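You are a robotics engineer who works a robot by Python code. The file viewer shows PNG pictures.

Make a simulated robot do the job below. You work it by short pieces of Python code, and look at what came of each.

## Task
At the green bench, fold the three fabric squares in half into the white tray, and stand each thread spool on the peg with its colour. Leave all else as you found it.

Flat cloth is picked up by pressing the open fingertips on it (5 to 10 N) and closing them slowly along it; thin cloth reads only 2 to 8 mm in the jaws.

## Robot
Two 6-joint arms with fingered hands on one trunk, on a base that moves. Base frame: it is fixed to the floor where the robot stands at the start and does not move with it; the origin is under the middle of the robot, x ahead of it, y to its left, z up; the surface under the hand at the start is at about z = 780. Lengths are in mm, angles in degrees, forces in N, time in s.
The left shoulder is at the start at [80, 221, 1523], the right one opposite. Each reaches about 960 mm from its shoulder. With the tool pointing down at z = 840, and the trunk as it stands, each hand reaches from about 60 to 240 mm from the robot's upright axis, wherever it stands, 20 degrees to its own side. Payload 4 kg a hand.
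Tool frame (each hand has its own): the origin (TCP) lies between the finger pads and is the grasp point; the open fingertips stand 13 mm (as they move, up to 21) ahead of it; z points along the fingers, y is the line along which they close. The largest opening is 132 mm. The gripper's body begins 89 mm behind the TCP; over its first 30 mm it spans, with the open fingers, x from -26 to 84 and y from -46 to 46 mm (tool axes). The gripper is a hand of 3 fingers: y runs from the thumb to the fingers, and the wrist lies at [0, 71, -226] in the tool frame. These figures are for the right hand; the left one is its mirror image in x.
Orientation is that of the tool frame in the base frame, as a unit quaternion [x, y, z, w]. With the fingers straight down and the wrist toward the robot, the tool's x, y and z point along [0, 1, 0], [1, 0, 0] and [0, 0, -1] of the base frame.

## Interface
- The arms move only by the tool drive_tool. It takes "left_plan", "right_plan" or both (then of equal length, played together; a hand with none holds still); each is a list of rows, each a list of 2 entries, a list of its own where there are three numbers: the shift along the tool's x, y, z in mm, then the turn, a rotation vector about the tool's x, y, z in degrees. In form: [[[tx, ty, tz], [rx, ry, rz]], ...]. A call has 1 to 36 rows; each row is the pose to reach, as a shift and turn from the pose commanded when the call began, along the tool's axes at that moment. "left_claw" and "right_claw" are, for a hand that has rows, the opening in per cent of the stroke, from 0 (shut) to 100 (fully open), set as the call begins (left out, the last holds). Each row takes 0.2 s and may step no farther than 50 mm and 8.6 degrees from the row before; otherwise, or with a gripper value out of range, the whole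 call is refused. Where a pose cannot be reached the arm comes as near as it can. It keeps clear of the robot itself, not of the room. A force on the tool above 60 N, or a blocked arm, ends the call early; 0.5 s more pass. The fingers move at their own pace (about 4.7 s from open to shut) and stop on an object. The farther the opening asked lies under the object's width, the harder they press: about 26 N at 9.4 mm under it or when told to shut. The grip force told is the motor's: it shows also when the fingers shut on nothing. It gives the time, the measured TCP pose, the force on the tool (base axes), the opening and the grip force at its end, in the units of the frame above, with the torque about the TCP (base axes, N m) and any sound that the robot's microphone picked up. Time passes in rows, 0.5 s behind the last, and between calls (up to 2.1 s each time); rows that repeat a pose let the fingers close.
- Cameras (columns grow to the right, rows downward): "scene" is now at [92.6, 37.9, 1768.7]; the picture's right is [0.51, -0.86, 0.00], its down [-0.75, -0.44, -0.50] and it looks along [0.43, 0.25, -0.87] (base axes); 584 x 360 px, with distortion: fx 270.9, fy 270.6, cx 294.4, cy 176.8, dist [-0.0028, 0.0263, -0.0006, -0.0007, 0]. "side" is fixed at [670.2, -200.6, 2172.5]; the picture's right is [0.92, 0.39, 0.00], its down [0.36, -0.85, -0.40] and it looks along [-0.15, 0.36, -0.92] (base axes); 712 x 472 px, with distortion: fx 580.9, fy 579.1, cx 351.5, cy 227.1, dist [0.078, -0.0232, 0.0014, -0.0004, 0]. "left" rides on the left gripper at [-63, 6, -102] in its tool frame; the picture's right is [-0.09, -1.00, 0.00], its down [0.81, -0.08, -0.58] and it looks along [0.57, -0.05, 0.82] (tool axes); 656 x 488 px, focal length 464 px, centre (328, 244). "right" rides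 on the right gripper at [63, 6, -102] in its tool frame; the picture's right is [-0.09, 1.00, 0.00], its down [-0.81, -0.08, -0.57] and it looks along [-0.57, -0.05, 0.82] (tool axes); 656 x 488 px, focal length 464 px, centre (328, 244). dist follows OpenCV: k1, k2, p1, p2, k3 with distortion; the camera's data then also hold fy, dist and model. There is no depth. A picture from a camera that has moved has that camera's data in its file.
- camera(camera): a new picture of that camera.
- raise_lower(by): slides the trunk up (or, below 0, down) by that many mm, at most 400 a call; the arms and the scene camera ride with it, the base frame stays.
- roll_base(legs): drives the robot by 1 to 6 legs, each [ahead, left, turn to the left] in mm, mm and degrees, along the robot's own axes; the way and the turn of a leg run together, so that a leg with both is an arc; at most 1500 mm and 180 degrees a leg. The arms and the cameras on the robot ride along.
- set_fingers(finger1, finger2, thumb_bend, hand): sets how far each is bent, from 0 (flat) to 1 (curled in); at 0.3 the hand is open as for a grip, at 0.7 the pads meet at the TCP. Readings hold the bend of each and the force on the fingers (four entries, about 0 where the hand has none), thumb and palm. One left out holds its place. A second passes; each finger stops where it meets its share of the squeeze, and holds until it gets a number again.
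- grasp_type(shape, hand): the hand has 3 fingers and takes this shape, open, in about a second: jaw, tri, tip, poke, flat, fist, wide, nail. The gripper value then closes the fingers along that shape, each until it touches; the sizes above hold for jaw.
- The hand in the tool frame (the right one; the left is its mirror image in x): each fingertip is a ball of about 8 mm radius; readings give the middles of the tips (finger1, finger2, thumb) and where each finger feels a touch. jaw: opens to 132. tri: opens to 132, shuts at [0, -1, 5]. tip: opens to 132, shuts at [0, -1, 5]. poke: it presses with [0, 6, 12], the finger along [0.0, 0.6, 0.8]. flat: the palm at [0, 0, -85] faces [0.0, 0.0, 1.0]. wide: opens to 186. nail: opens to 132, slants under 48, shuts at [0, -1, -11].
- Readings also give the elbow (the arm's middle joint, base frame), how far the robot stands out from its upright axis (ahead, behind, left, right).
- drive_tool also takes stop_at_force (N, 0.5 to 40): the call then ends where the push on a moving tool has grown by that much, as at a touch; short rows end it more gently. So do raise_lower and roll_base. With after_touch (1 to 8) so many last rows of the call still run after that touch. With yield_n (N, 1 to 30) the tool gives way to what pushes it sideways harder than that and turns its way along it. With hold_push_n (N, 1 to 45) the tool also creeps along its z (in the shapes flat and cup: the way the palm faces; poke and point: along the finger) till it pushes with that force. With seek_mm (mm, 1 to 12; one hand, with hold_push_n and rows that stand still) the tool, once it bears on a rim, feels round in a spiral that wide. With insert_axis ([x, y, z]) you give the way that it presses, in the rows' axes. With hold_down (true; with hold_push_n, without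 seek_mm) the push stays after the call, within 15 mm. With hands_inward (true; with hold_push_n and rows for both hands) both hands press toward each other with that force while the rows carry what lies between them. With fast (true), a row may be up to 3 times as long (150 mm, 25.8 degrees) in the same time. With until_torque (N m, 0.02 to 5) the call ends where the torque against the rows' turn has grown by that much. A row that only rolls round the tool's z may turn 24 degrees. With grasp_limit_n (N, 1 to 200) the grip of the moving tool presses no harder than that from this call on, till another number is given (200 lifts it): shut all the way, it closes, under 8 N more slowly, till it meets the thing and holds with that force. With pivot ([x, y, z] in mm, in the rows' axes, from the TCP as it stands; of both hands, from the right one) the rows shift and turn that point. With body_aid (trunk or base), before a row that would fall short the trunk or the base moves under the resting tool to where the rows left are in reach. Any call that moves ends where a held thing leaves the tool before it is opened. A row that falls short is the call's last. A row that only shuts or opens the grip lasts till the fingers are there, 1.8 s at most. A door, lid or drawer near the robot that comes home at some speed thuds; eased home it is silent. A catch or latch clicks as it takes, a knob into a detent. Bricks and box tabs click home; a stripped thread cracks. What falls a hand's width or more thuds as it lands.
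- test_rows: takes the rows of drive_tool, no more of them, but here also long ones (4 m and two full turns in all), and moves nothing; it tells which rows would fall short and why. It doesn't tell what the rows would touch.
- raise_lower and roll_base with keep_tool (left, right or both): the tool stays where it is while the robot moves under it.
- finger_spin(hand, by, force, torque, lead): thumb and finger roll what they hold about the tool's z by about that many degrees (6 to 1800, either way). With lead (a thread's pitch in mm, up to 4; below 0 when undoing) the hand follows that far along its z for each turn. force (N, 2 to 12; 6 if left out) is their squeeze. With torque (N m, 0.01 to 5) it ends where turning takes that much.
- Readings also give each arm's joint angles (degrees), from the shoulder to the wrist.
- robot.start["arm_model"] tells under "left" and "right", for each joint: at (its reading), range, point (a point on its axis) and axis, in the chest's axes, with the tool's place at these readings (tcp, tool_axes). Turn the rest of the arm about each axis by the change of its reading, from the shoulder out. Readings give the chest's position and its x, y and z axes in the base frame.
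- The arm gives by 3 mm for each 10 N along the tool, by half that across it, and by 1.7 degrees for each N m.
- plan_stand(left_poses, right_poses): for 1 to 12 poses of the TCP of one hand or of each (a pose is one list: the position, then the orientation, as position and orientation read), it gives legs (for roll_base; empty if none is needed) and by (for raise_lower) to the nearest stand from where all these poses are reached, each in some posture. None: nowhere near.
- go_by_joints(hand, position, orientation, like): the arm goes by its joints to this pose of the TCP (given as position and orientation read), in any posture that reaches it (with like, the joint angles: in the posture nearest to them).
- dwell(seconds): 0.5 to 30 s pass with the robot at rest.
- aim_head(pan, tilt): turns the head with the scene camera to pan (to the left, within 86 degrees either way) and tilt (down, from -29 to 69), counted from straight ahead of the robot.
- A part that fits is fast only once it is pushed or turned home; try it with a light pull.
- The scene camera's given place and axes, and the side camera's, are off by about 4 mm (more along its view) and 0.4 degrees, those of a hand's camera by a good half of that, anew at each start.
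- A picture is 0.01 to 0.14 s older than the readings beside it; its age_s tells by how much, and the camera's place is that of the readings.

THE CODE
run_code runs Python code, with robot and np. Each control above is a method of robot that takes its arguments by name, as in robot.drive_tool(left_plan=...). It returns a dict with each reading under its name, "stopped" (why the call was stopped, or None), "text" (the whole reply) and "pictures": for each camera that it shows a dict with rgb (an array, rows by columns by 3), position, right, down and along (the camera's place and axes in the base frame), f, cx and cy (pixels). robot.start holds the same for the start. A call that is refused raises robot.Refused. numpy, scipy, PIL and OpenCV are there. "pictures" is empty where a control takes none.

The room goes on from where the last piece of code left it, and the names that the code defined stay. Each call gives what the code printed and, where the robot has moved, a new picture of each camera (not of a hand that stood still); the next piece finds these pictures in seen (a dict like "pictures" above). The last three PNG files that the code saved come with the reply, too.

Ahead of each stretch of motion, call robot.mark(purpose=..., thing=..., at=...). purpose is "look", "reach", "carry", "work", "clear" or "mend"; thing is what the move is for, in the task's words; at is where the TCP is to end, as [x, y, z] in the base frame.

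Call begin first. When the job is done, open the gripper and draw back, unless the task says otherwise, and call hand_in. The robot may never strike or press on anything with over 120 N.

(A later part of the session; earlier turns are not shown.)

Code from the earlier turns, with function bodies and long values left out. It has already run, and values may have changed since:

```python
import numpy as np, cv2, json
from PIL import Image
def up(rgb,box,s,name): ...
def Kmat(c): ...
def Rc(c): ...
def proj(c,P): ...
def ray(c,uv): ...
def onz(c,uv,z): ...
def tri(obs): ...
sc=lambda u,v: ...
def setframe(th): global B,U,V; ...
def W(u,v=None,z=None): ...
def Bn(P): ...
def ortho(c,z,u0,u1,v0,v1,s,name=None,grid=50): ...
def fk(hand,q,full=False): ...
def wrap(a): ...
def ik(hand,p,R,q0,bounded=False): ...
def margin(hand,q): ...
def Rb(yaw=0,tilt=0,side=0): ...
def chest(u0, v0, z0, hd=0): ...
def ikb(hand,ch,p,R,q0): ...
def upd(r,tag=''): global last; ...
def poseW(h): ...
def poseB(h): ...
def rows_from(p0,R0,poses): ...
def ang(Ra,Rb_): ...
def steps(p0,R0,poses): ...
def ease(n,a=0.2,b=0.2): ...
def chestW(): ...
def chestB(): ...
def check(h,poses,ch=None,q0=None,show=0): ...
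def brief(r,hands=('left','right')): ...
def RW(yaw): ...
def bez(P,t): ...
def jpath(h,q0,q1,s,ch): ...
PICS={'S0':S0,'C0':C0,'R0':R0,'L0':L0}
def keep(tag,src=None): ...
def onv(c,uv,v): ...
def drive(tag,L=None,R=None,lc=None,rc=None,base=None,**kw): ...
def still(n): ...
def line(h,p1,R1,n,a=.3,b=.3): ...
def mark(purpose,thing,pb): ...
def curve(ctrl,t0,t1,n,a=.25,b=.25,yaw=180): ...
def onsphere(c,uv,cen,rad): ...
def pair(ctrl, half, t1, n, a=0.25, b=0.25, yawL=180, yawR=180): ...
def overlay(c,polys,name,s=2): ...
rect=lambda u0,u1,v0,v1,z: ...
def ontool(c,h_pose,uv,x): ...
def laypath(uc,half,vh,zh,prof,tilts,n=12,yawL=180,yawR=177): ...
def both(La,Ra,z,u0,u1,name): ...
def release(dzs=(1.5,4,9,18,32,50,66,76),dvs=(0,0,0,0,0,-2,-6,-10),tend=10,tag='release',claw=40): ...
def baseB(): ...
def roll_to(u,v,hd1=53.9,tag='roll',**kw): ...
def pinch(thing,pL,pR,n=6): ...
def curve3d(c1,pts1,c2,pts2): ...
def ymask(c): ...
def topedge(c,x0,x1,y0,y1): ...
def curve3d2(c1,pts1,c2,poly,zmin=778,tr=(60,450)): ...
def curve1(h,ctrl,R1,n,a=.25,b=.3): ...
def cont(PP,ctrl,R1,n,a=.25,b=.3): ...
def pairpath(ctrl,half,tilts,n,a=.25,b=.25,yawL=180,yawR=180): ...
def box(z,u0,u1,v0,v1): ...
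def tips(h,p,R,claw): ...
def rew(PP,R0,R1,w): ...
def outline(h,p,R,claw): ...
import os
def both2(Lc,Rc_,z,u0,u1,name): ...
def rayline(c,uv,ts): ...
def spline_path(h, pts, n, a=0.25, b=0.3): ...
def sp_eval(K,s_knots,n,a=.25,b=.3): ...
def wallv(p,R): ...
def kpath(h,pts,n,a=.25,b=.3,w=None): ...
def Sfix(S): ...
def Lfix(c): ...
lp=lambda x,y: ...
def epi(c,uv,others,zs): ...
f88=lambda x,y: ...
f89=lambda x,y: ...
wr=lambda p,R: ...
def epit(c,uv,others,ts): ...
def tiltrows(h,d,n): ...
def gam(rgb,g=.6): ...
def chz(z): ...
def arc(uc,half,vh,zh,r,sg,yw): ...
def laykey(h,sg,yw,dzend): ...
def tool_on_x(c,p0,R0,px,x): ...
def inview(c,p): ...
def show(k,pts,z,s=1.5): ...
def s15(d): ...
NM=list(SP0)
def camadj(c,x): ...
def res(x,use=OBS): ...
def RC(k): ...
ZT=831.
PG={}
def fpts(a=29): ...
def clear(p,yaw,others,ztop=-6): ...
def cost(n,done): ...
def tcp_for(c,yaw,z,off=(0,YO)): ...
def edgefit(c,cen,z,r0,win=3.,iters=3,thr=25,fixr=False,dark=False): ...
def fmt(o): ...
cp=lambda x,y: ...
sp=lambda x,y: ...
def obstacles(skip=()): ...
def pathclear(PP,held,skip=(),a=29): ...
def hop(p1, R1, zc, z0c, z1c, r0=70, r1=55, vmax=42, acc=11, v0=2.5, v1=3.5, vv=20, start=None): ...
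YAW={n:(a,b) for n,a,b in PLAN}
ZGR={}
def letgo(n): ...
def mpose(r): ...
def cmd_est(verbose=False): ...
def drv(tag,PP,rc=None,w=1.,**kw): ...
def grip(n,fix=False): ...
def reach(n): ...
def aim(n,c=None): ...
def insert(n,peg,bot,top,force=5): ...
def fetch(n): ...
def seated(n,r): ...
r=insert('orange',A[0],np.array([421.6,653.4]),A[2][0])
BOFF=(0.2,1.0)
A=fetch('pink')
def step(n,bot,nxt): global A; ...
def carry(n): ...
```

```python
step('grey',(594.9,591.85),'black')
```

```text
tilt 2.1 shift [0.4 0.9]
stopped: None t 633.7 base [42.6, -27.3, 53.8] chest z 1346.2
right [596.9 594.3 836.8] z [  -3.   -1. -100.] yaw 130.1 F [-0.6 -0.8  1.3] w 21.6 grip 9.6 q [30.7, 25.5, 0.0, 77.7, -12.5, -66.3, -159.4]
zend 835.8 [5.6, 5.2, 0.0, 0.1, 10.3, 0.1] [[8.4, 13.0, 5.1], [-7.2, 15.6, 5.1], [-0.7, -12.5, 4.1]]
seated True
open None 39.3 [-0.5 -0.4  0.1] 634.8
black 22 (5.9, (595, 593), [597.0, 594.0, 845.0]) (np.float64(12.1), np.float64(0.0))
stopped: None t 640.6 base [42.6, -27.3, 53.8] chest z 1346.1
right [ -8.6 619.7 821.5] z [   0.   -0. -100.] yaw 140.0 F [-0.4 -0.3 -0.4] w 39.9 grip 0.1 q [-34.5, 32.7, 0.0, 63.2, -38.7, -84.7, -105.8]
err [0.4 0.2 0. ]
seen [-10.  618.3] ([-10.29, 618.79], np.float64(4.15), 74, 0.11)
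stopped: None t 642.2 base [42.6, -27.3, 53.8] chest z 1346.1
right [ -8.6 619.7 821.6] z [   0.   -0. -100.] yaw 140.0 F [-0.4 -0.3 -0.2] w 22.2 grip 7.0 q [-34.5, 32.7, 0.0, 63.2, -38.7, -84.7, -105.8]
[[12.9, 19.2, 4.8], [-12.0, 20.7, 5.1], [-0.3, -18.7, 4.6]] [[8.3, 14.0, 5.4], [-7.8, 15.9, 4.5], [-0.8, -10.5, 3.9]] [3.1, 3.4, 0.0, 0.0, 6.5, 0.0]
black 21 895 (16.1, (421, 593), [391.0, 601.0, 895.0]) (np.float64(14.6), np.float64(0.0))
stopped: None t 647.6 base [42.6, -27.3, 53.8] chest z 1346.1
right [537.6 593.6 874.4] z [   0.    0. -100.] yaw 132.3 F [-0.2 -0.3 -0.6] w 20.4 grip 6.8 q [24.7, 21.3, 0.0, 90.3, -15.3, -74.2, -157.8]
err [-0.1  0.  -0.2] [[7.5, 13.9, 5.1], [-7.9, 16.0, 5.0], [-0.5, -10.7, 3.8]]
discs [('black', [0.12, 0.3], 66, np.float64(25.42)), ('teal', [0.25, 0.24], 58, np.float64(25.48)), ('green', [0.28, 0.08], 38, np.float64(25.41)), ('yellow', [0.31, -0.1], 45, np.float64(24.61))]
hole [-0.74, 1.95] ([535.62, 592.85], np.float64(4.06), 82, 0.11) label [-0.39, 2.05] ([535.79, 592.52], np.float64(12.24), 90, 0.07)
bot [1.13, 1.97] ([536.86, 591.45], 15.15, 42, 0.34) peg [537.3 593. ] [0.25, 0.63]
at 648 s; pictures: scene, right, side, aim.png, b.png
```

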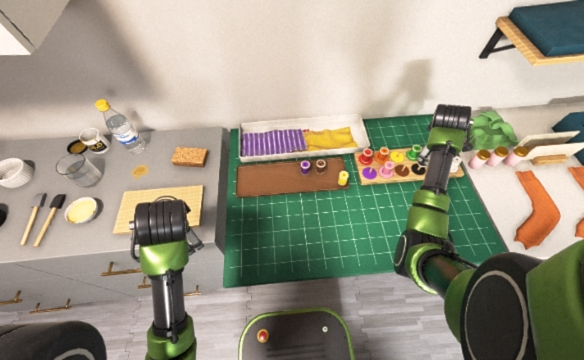

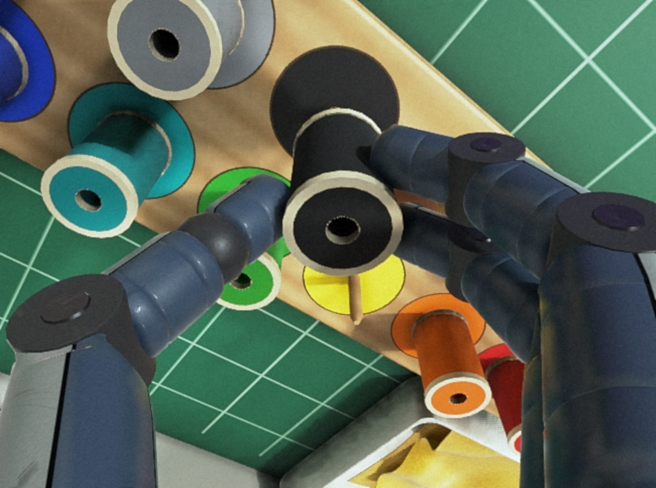

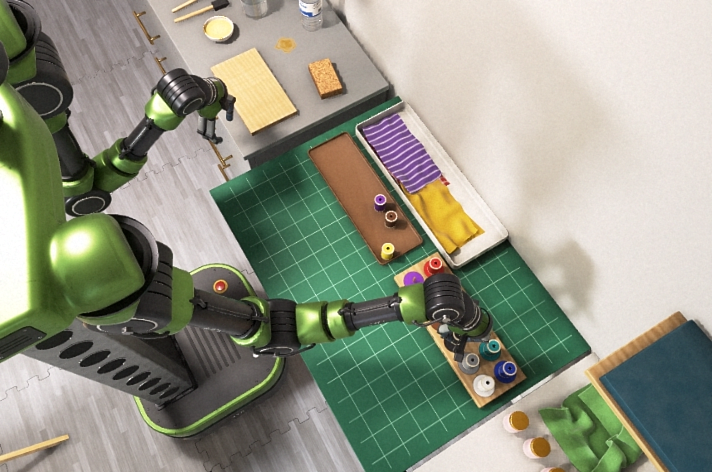

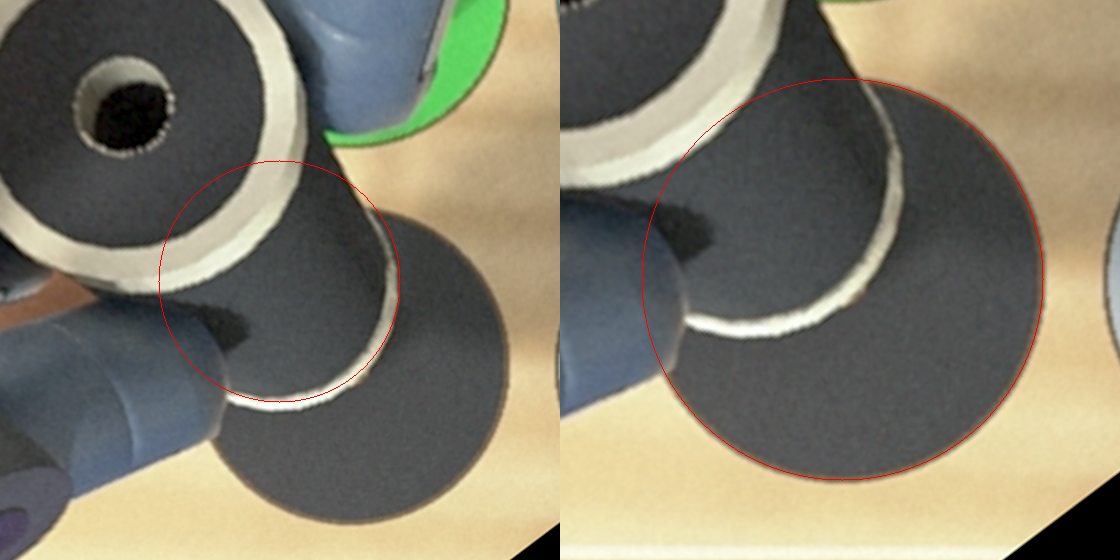

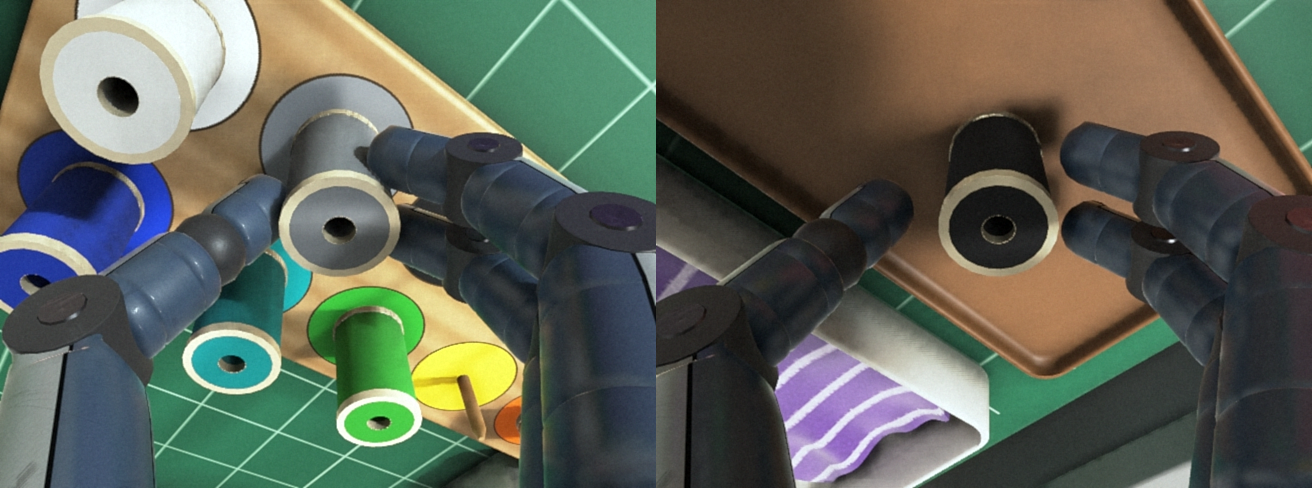

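```python
step('black',(536.8,591.6),'purple')
```

```text
tilt 2.3 shift [0.5 1.4]
stopped: None t 650.5 base [42.6, -27.3, 53.8] chest z 1346.1
right [538.8 594.1 836.8] z [  -2.    2. -100.] yaw 132.3 F [-0.5 -0.6  1.9] w 20.4 grip 6.7 q [25.5, 20.0, 0.0, 85.8, -14.0, -68.1, -156.4]
zend 835.9 [3.2, 3.3, 0.0, 0.0, 6.0, 0.0] [[9.0, 13.7, 4.7], [-7.6, 15.7, 5.3], [0.2, -11.1, 3.8]]
seated True
open None 39.9 [-0.1 -0.1 -0.5] 651.8
purple 17 (6.1, (537, 593), [539.0, 594.0, 845.0]) (np.float64(14.8), np.float64(0.0))
stopped: None t 656.2 base [42.6, -27.3, 53.8] chest z 1346.1
right [142.5 635.2 821.2] z [   0.    0. -100.] yaw 145.1 F [-0.2 -0.2  0. ] w 39.0 grip 0.0 q [-19.4, 22.0, 0.0, 80.2, -32.4, -78.1, -125.9]
err [-0.5 -0.2 -0.3]
seen [142.1 634.1] ([142.05, 634.13], np.float64(3.89), 87, 0.06)
stopped: None t 658.1 base [42.6, -27.3, 53.8] chest z 1346.1
right [143.  635.1 821.4] z [   0.    0. -100.] yaw 145.1 F [-0.9 -0.1  0.2] w 21.6 grip 7.8 q [-19.3, 22.0, 0.0, 80.3, -32.3, -78.2, -126.0]
[[11.3, 17.8, 5.0], [-11.5, 19.4, 6.2], [0.5, -18.1, 4.2]] [[7.3, 13.3, 4.7], [-9.3, 14.2, 5.9], [0.7, -13.0, 3.7]] [2.5, 4.9, 0.0, 0.0, 7.2, 0.0]
purple 14 895 (16.5, (196, 633), [158.0, 632.0, 879.0]) (np.float64(26.9), np.float64(0.0))
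stopped: None t 661.4 base [42.6, -27.3, 53.8] chest z 1346.1
right [364.  594.4 874.1] z [   1.   -0. -100.] yaw 132.1 F [-0.3 -0.6 -0.4] w 21.6 grip 10.5 q [4.6, 15.0, 0.0, 99.4, -26.6, -83.7, -141.3]
err [ 0.3  0.2 -0.3] [[7.8, 12.2, 4.1], [-10.0, 14.1, 4.8], [0.2, -12.7, 4.3]]
discs [('orange', [0.61, 0.31], 54, np.float64(25.03)), ('pink', [0.21, 0.4], 29, np.float64(24.8)), ('purple', [0.21, 0.25], 61, np.float64(25.38))]
hole [-0.27, 1.18] ([362.93, 593.79], np.float64(3.89), 90, 0.07) label [-0.27, 1.13] ([362.96, 593.83], np.float64(12.29), 89, 0.12)
bot [0.01, -0.53] ([364.38, 594.73], 15.15, 39, 0.29) peg [363.4 593.7] [0.13, 0.92]
at 661 s; pictures: scene, right, side, aim.png, b.png
```

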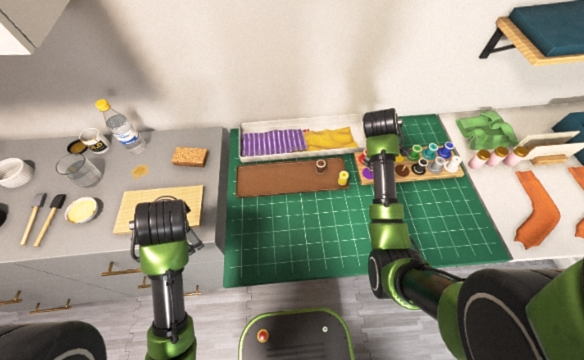

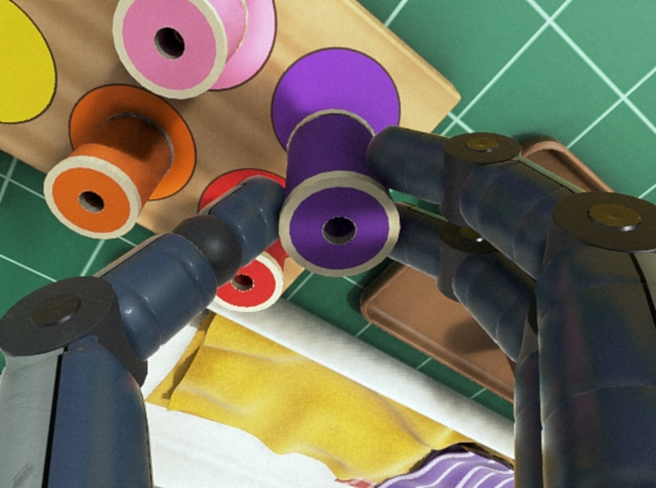

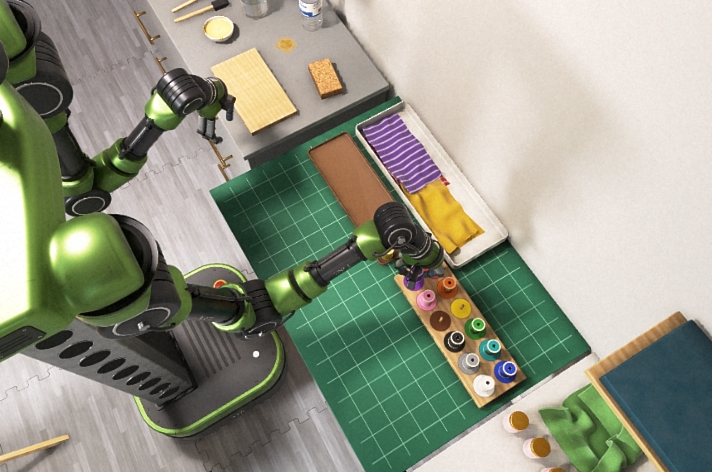

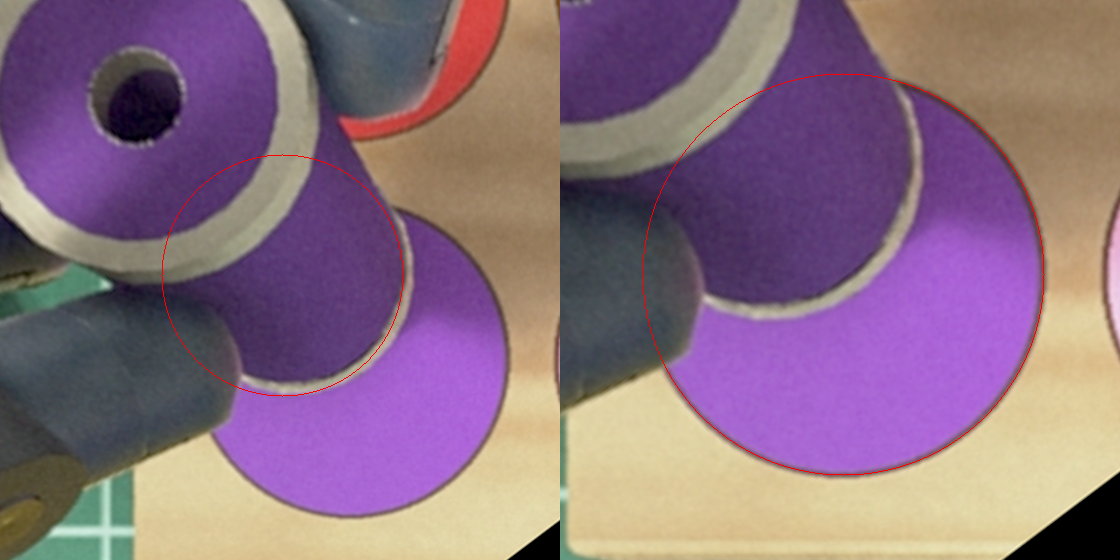

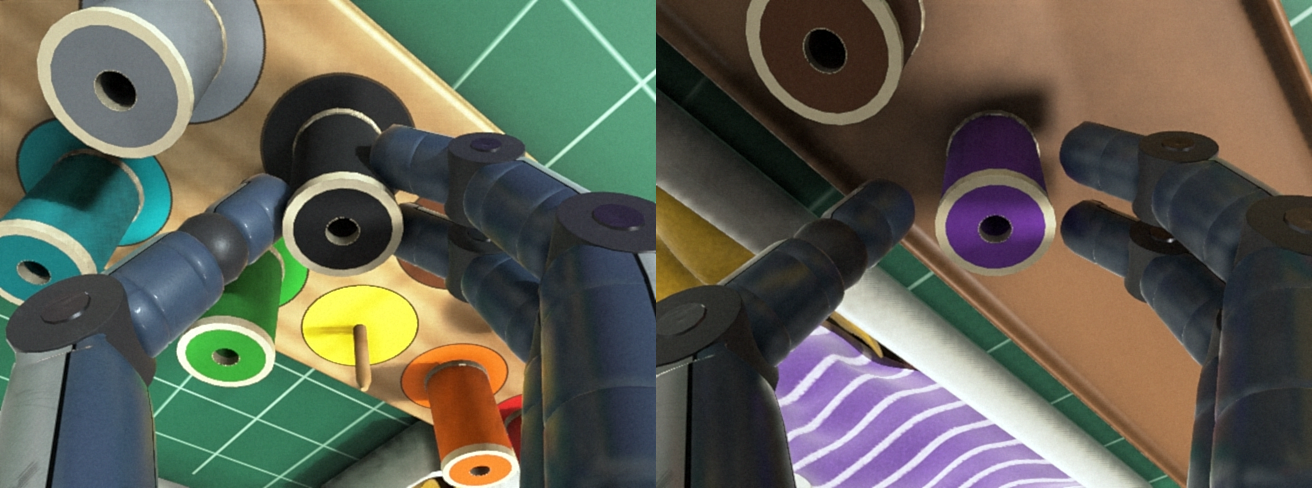

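```python
for n,oth in(('yellow',[m for m in NM if m not in('yellow','brown')]),('brown',[m for m in NM if m!='brown'])):
    print(n,[(y,round(clear(PG[n],y,[PG[m] for m in oth]),1),check('right',[(np.r_[PG[n],z],Rb(y)) for z in(893,893,835)])[0]) for y in(136,139,142,145,148)])
YAW['yellow']=(142,144);YAW['brown']=(142,144)
step('purple',(364.5,593.85),'yellow')
```

```text
yellow [(136, np.float64(5.0), np.float64(18.3)), (139, np.float64(7.2), np.float64(15.2)), (142, np.float64(9.4), np.float64(12.0)), (145, np.float64(11.6), np.float64(8.8)), (148, np.float64(12.2), np.float64(5.5))]
brown [(136, np.float64(5.0), np.float64(15.0)), (139, np.float64(7.2), np.float64(12.0)), (142, np.float64(9.4), np.float64(8.9)), (145, np.float64(10.1), np.float64(5.8)), (148, np.float64(8.0), np.float64(2.7))]
tilt 2.1 shift [-1.1 -0.2]
stopped: None t 663.8 base [42.6, -27.3, 53.8] chest z 1346.2
right [364.2 593.7 836.6] z [  -2.   -0. -100.] yaw 132.2 F [0.1 0.7 1.4] w 21.6 grip 9.7 q [5.4, 13.5, 0.0, 95.2, -25.2, -78.6, -139.0]
zend 835.7 [3.4, 5.5, 0.0, 0.1, 9.2, 0.0] [[7.2, 13.4, 4.5], [-9.0, 14.2, 5.6], [1.5, -13.0, 3.6]]
seated True
open None 39.9 [-0.4 -0.3 -0.3] 665.0
yellow 10 (6.3, (363, 593), [364.0, 594.0, 837.0]) (np.float64(28.7), np.float64(0.0))
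stopped: None t 667.4 base [42.6, -27.3, 53.8] chest z 1346.1
right [266.3 581.3 821.7] z [   0.   -0. -100.] yaw 141.7 F [-0.2 -0.4  0.2] w 40.8 grip 0.2 q [-6.6, 10.1, 0.0, 97.0, -27.7, -78.0, -136.5]
err [-0.2 -0.2  0.2]
seen [265.5 580.3] ([266.17, 578.85], np.float64(4.03), 90, 0.05)
stopped: None t 669.0 base [42.6, -27.3, 53.8] chest z 1346.1
right [266.4 581.4 822. ] z [   0.   -0. -100.] yaw 141.7 F [-0.1 -0.3  0.5] w 21.9 grip 8.0 q [-6.6, 10.1, 0.0, 97.1, -27.7, -78.0, -136.5]
[[11.9, 18.1, 5.7], [-12.9, 20.3, 4.6], [0.6, -17.6, 4.2]] [[8.0, 15.0, 4.6], [-7.3, 15.7, 5.1], [-0.1, -12.4, 3.8]] [3.7, 2.6, 0.1, 0.0, 6.5, 0.1]
yellow 13 895 (13.6, (421, 653), [457.0, 646.0, 891.0]) (np.float64(10.4), np.float64(0.0))
stopped: None t 672.1 base [42.6, -27.3, 53.8] chest z 1346.1
right [480.  654.4 874.8] z [  -0.   -0. -100.] yaw 144.1 F [-0.1 -0.5 -0.3] w 22.2 grip 9.0 q [18.0, 26.2, 0.0, 82.8, -12.0, -70.9, -162.0]
err [ 0.5  0.3 -0.2] [[8.3, 13.6, 5.3], [-8.3, 14.2, 5.1], [-0.8, -12.1, 3.7]]
discs [('pink', [0.22, 0.38], 53, np.float64(24.72)), ('brown', [0.21, 0.48], 45, np.float64(25.41)), ('yellow', [0.35, 0.25], 55, np.float64(24.64))]
hole [1.01, 1.84] ([479.76, 652.29], np.float64(4.06), 90, 0.06) label [1.03, 1.8] ([479.8, 652.31], np.float64(12.45), 90, 0.11)
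bot [0.48, 0.94] ([479.85, 653.33], 15.15, 31, 0.16) peg [479.4 653.5] [0.02, 1.07]
at 672 s; pictures: scene, right, side, aim.png, b.png
```

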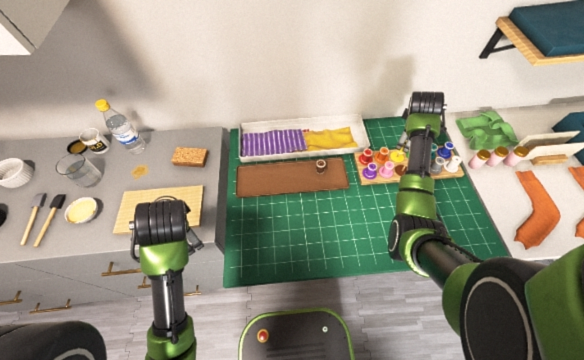

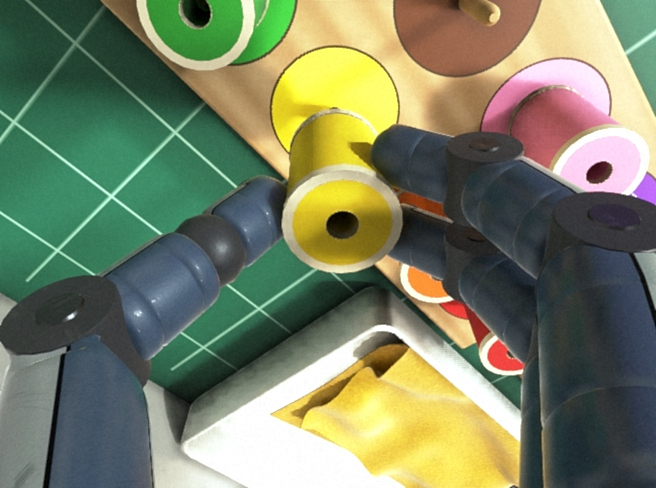

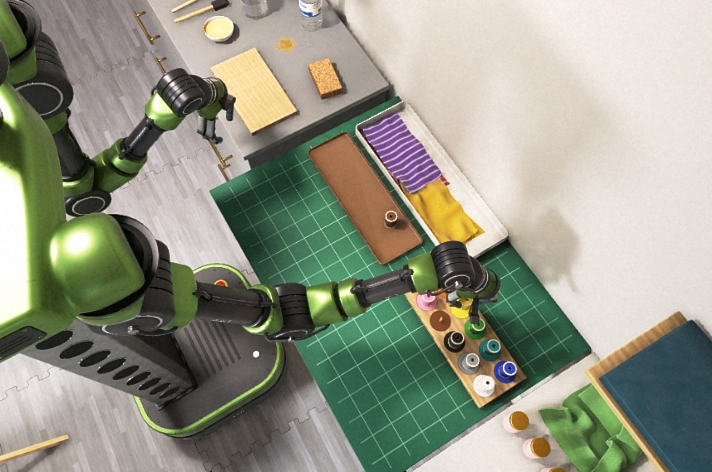

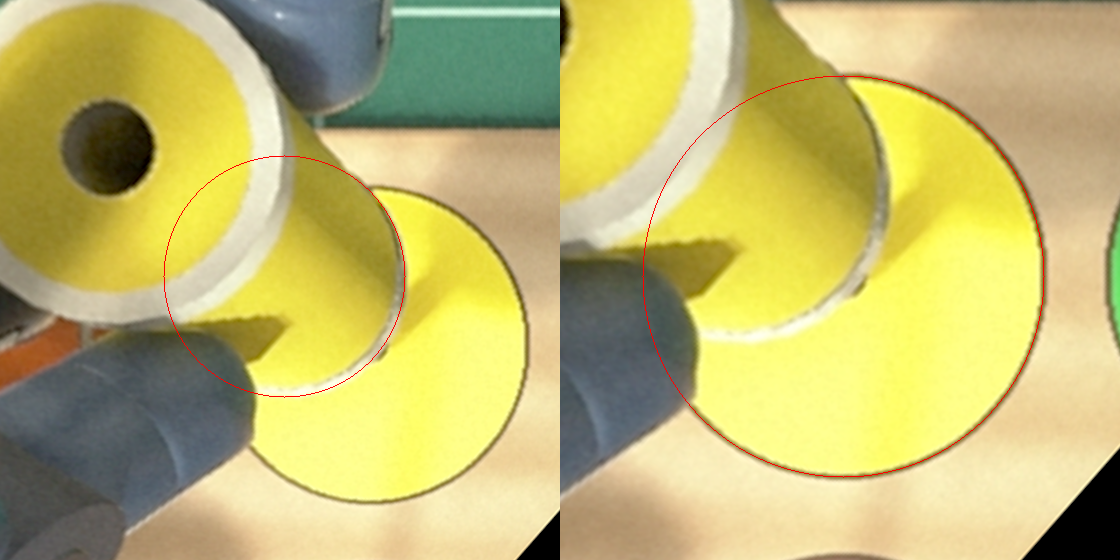

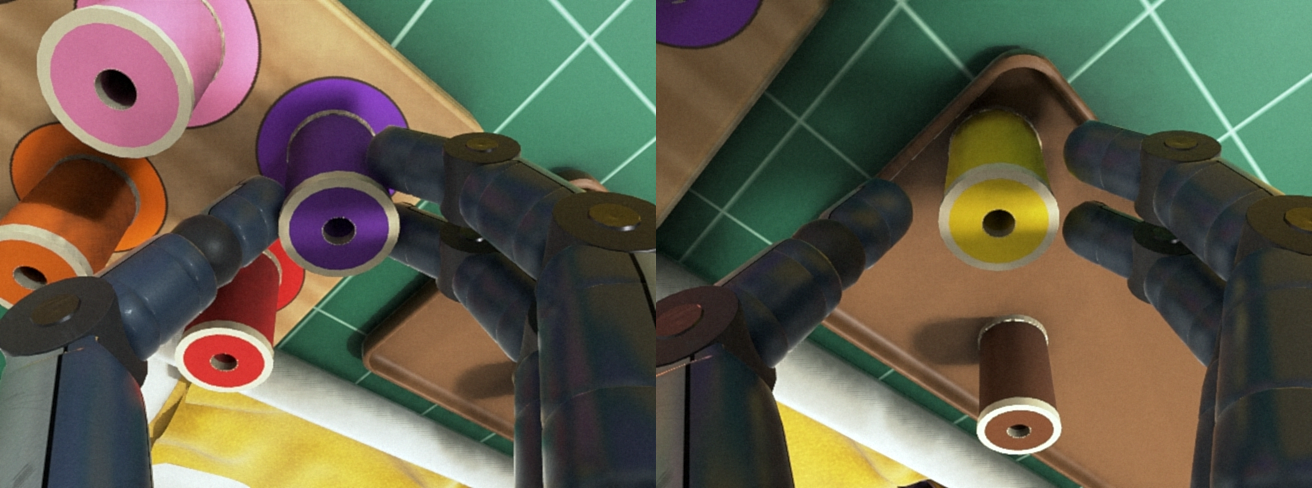

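```python
step('yellow',A[1],'brown')
```

```text
tilt 1.6 shift [-0.2  0. ]
stopped: None t 674.4 base [42.6, -27.3, 53.8] chest z 1346.2
right [479.7 654.5 837.5] z [  -0.   -0. -100.] yaw 144.1 F [-0.4 -0.   2.3] w 22.2 grip 8.6 q [17.9, 25.2, 0.0, 78.1, -12.6, -65.3, -160.6]
zend 836.3 [4.1, 3.6, 0.1, 0.0, 8.1, 0.0] [[7.3, 13.6, 5.6], [-7.7, 13.8, 4.8], [-0.6, -12.2, 3.3]]
seated True
open None 39.0 [-0.4 -0.3 -0.2] 675.6
brown 15 (6.4, (479, 653), [480.0, 654.0, 845.0]) (np.float64(10.8), np.float64(0.0))
stopped: None t 679.2 base [42.6, -27.3, 53.8] chest z 1346.1
right [197.3 634.4 821. ] z [   0.    0. -100.] yaw 142.2 F [-0.5 -0.4  0. ] w 39.3 grip 0.0 q [-13.7, 19.8, 0.0, 83.5, -31.0, -77.5, -128.8]
err [ 0.4  0.2 -0.5]
seen [195.9 633. ] ([195.88, 633.44], np.float64(4.12), 70, 0.12)
stopped: None t 680.8 base [42.6, -27.3, 53.8] chest z 1346.1
right [196.7 634.3 821.6] z [   0.    0. -100.] yaw 142.2 F [-0.6 -0.2 -0.6] w 22.2 grip 8.0 q [-13.7, 19.8, 0.0, 83.6, -31.0, -77.6, -128.8]
[[11.3, 17.7, 5.2], [-12.2, 18.5, 4.1], [-0.3, -19.9, 4.2]] [[9.2, 12.1, 4.4], [-8.0, 14.5, 5.4], [-0.6, -13.2, 3.8]] [3.8, 3.9, 0.0, 0.0, 7.3, 0.0]
brown 15 895 (13.3, (421, 593), [454.0, 598.0, 892.0]) (np.float64(7.4), np.float64(0.0))
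stopped: None t 684.7 base [42.6, -27.3, 53.8] chest z 1346.1
right [480.5 593.6 874.3] z [  -0.   -0. -100.] yaw 143.7 F [-0.4 -0.   0.1] w 21.9 grip 10.3 q [20.1, 17.5, 0.0, 95.9, -10.7, -74.8, -164.7]
err [ 1.  -0.3 -0.3] [[9.9, 11.8, 4.6], [-7.6, 15.4, 4.2], [-1.2, -12.9, 3.2]]
discs [('orange', [0.05, 0.48], 37, np.float64(25.52)), ('green', [0.21, 0.72], 65, np.float64(25.49)), ('brown', [0.04, 0.72], 57, np.float64(25.46))]
hole [-0.38, 0.75] ([479.77, 593.22], np.float64(3.85), 78, 0.08) label [-0.39, 0.72] ([479.78, 593.24], np.float64(12.31), 90, 0.12)
bot [1.21, -0.21] ([481.62, 593.05], 15.15, 45, 0.37) peg [479.2 593.7] [-1.12, 0.73]
at 685 s; pictures: scene, right, side, aim.png, b.png
```

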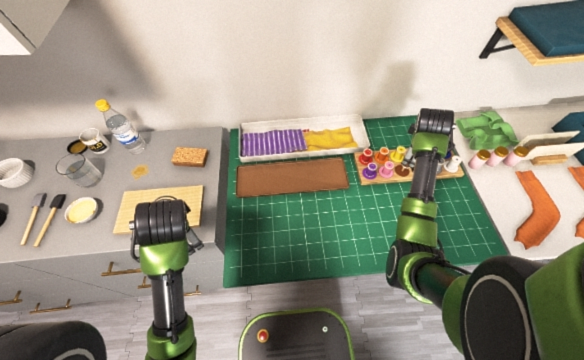

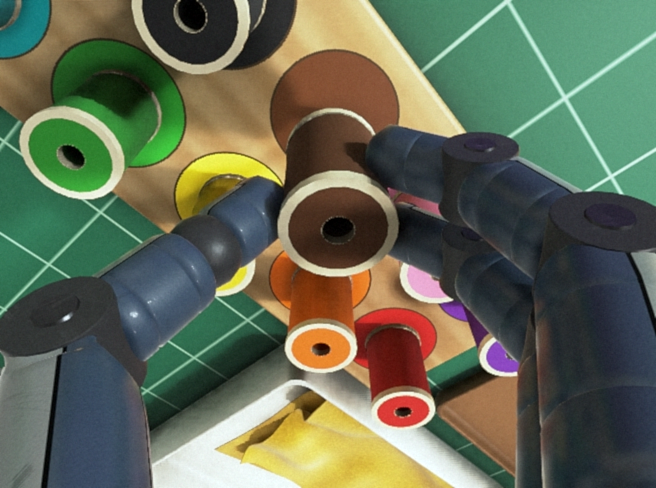

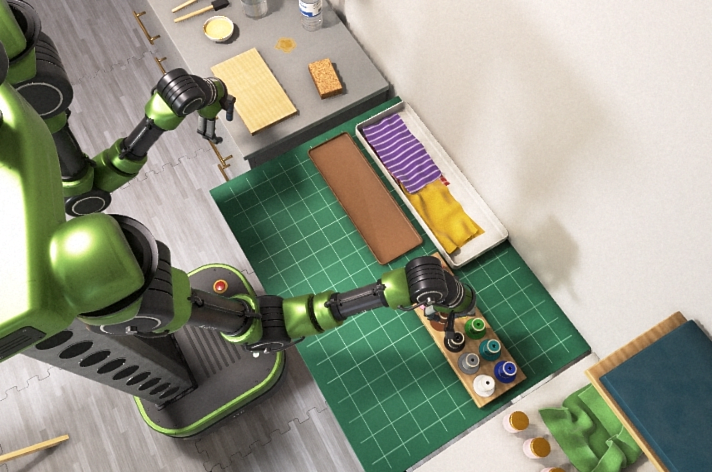

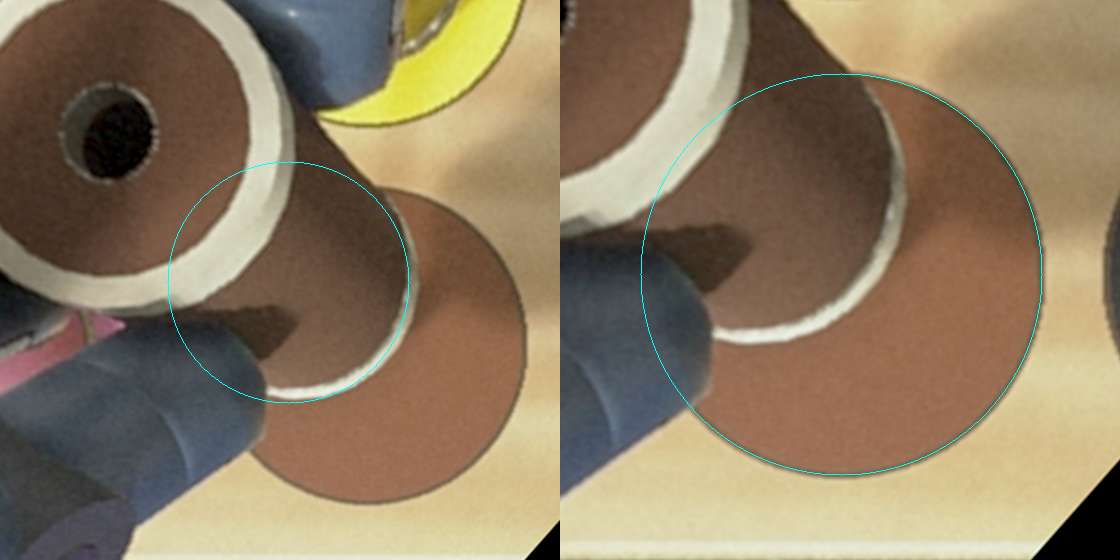

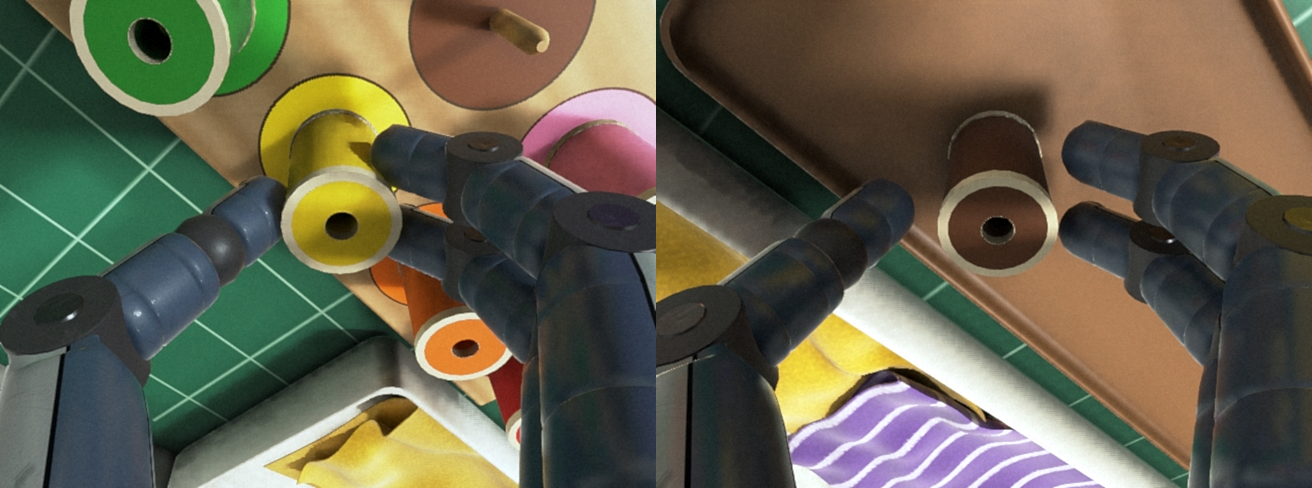

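```python
step('brown',(481.25,593.1),None)
p0,R0=poseB('right')
PP=hop((480,400,945),Rb(135),945,875,945,r0=110,r1=40,vmax=34,acc=9)
print(len(PP),pathclear(PP,False),check('right',PP)[:2])
assert pathclear(PP,False)[0]>3 and check('right',PP)[0]>3
mark('clear','brown thread spool',PP[-1][0])
r=drv('back',PP);brief(r)
```

```text
tilt 2.0 shift [-2.1  0.6]
stopped: None t 687.0 base [42.6, -27.3, 53.8] chest z 1346.1
right [478.3 594.4 837.1] z [  -3.    1. -100.] yaw 144.1 F [ 1.1 -1.2  0.5] w 21.9 grip 10.5 q [20.6, 16.2, 0.0, 91.5, -9.1, -69.2, -164.1]
zend 835.9 [5.3, 4.8, 0.0, 0.1, 10.1, 0.0] [[9.1, 13.5, 4.5], [-7.3, 14.8, 4.2], [-1.0, -12.7, 3.6]]
seated True
open None 39.0 [-0.1 -0.6  0.1] 688.1
14 (6.0, (479, 593), [478.0, 594.0, 837.0]) (np.float64(2.9), np.float64(0.0))
Traceback (most recent call last):
  File "code305", line 5, in <module>
    assert pathclear(PP,False)[0]>3 and check('right',PP)[0]>3
           ^^^^^^^^^^^^^^^^^^^^^^^^^^^^^^^^^^^^^^^^^^^^^^^^^^^
AssertionError
at 688 s; pictures: scene, right, side
```

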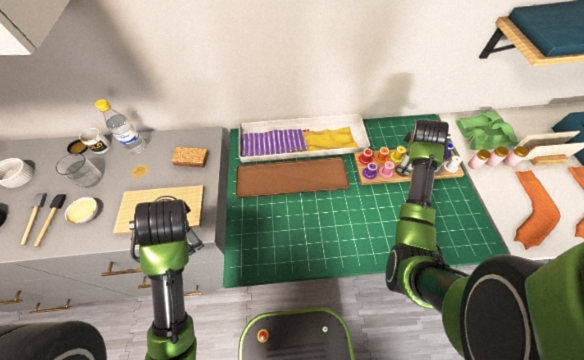

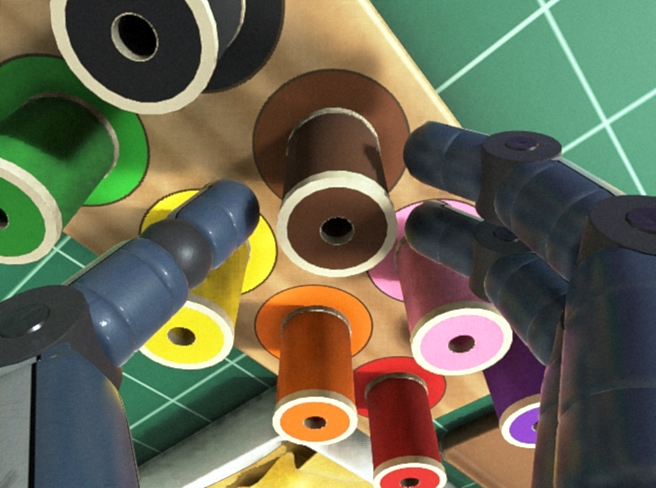

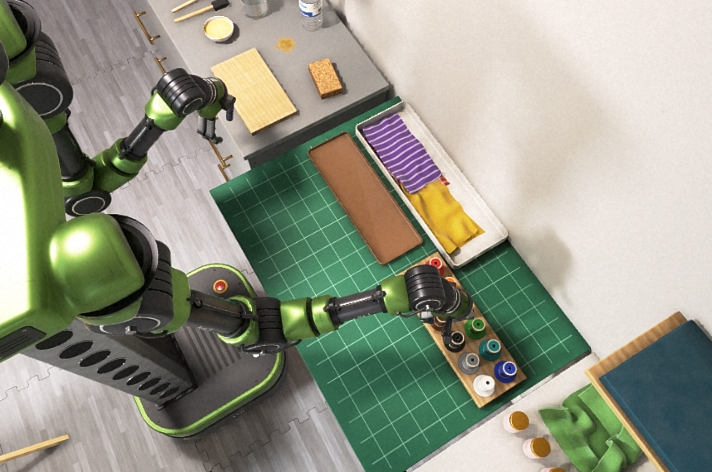

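```python
keep('120')
ims=[]
for c,z in((Sfix(PICS['S120']),793),(RC('Raim_red'),793),(RC('Raim_purple'),793),(RC('R110'),795)):
    ortho(c,z,-110,400,690,875,3,'/tmp/t.png',grid=25);ims.append(np.array(Image.open('/tmp/t.png')))
os.remove('/tmp/t.png')
Image.fromarray(np.vstack(ims[:2])).save('/tmp/a.png');Image.fromarray(np.vstack(ims[2:])).save('/tmp/b.png')
```

```text
at 688 s; pictures: a.png, b.png
```

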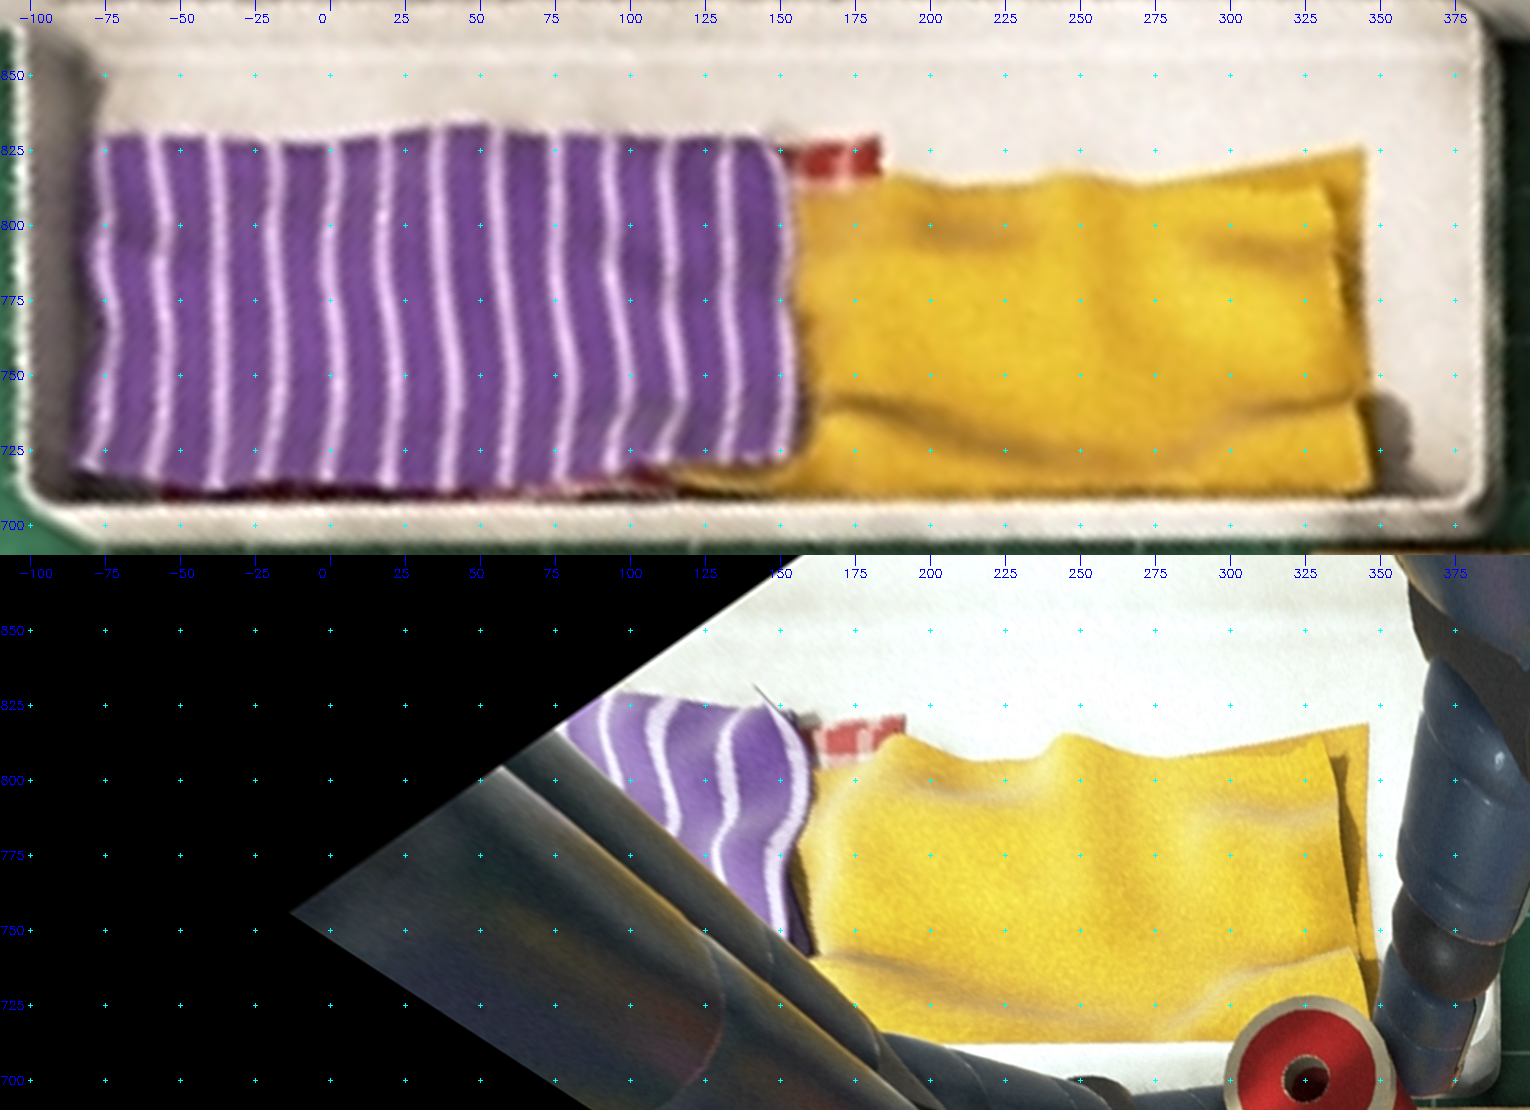

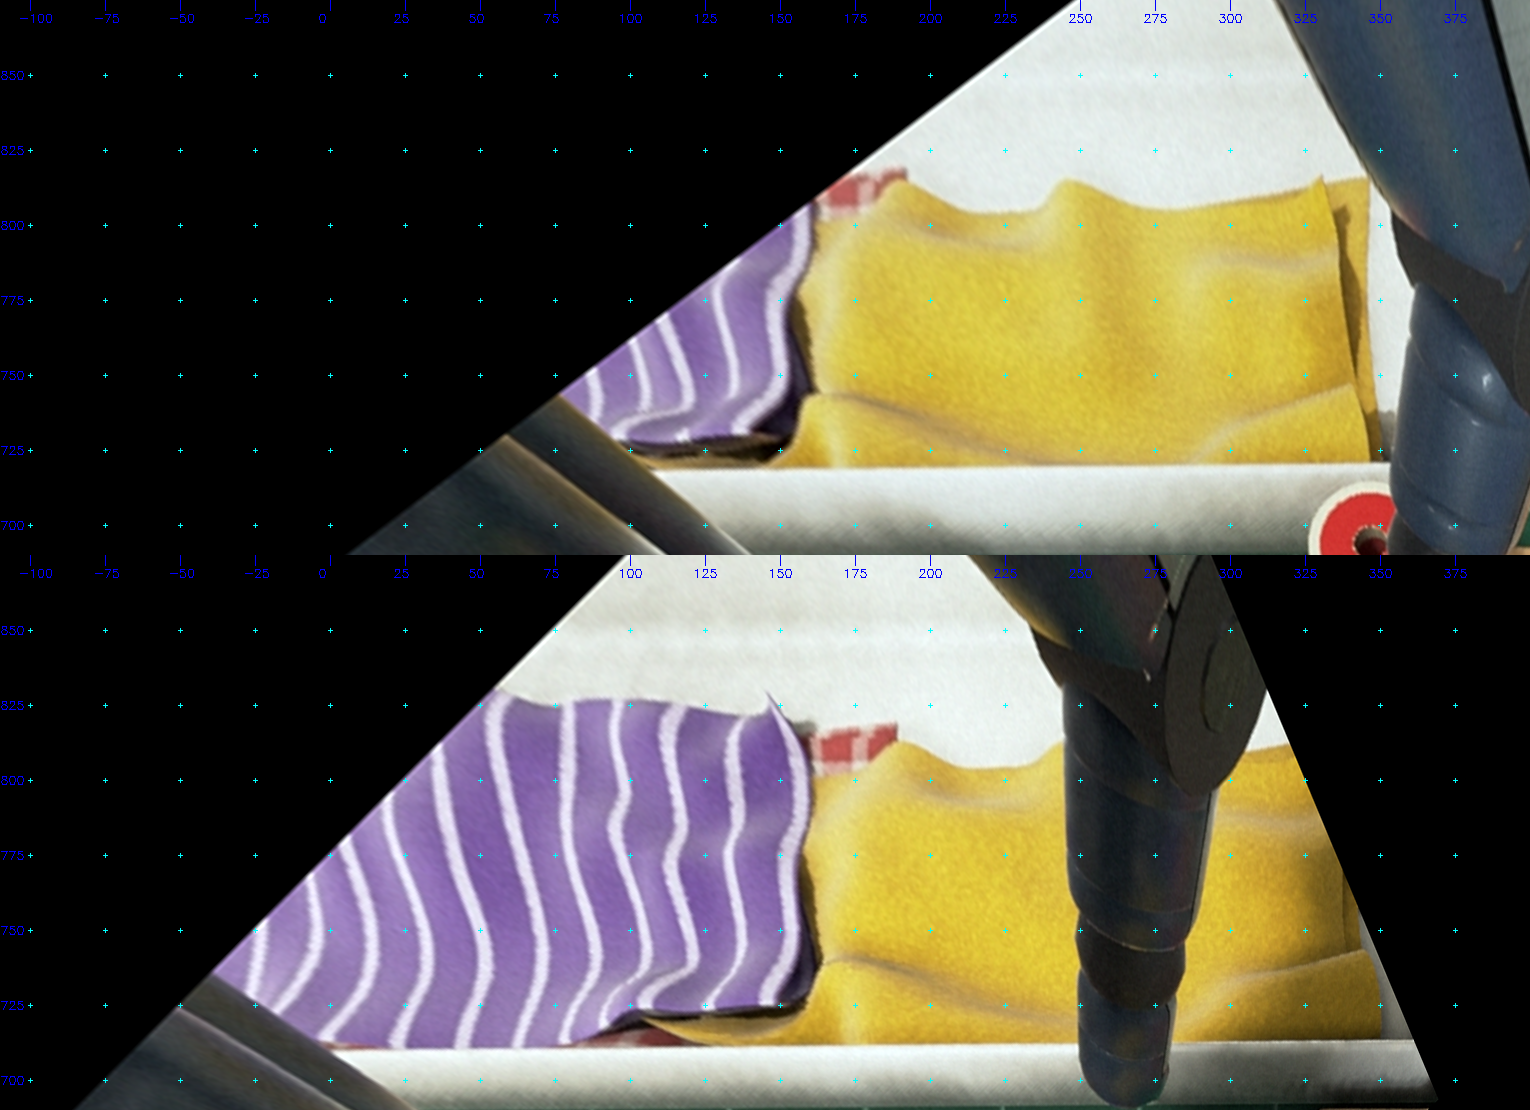

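```python
for tgt,yw in(((450,410,940),128),((430,420,935),130),((420,430,930),132)):
    PP=hop(tgt,Rb(yw),tgt[2],875,tgt[2],r0=110,r1=40,vmax=34,acc=9);ck=check('right',PP)[:2];cl=pathclear(PP,False);print(tgt,len(PP),cl,ck)
    if ck[0]>5 and cl[0]>3: break
assert ck[0]>4 and cl[0]>3
mark('clear','brown thread spool',PP[-1][0])
r=drv('back',PP);brief(r)
```

```text
(450, 410, 940) 14 (6.0, (479, 593), [478.0, 594.0, 837.0]) (np.float64(7.1), np.float64(0.0))
stopped: None t 691.4 base [42.6, -27.3, 53.8] chest z 1346.1
left [-190.3  371.   937.1] z [  -0.   -0. -100.] yaw -148.3 F [-0.1 -0.3 -0.3] w 47.1 grip 0.1 q [-4.0, -15.7, 0.0, 145.2, -22.3, -94.8, -153.0]
right [449.6 410.1 940.3] z [   0.    0. -100.] yaw 128.0 F [-0.3  0.5 -0.3] w 39.3 grip 0.1 q [23.2, -2.6, 0.0, 133.8, -18.2, -94.3, -158.8]
at 691 s; pictures: scene, right, side
```

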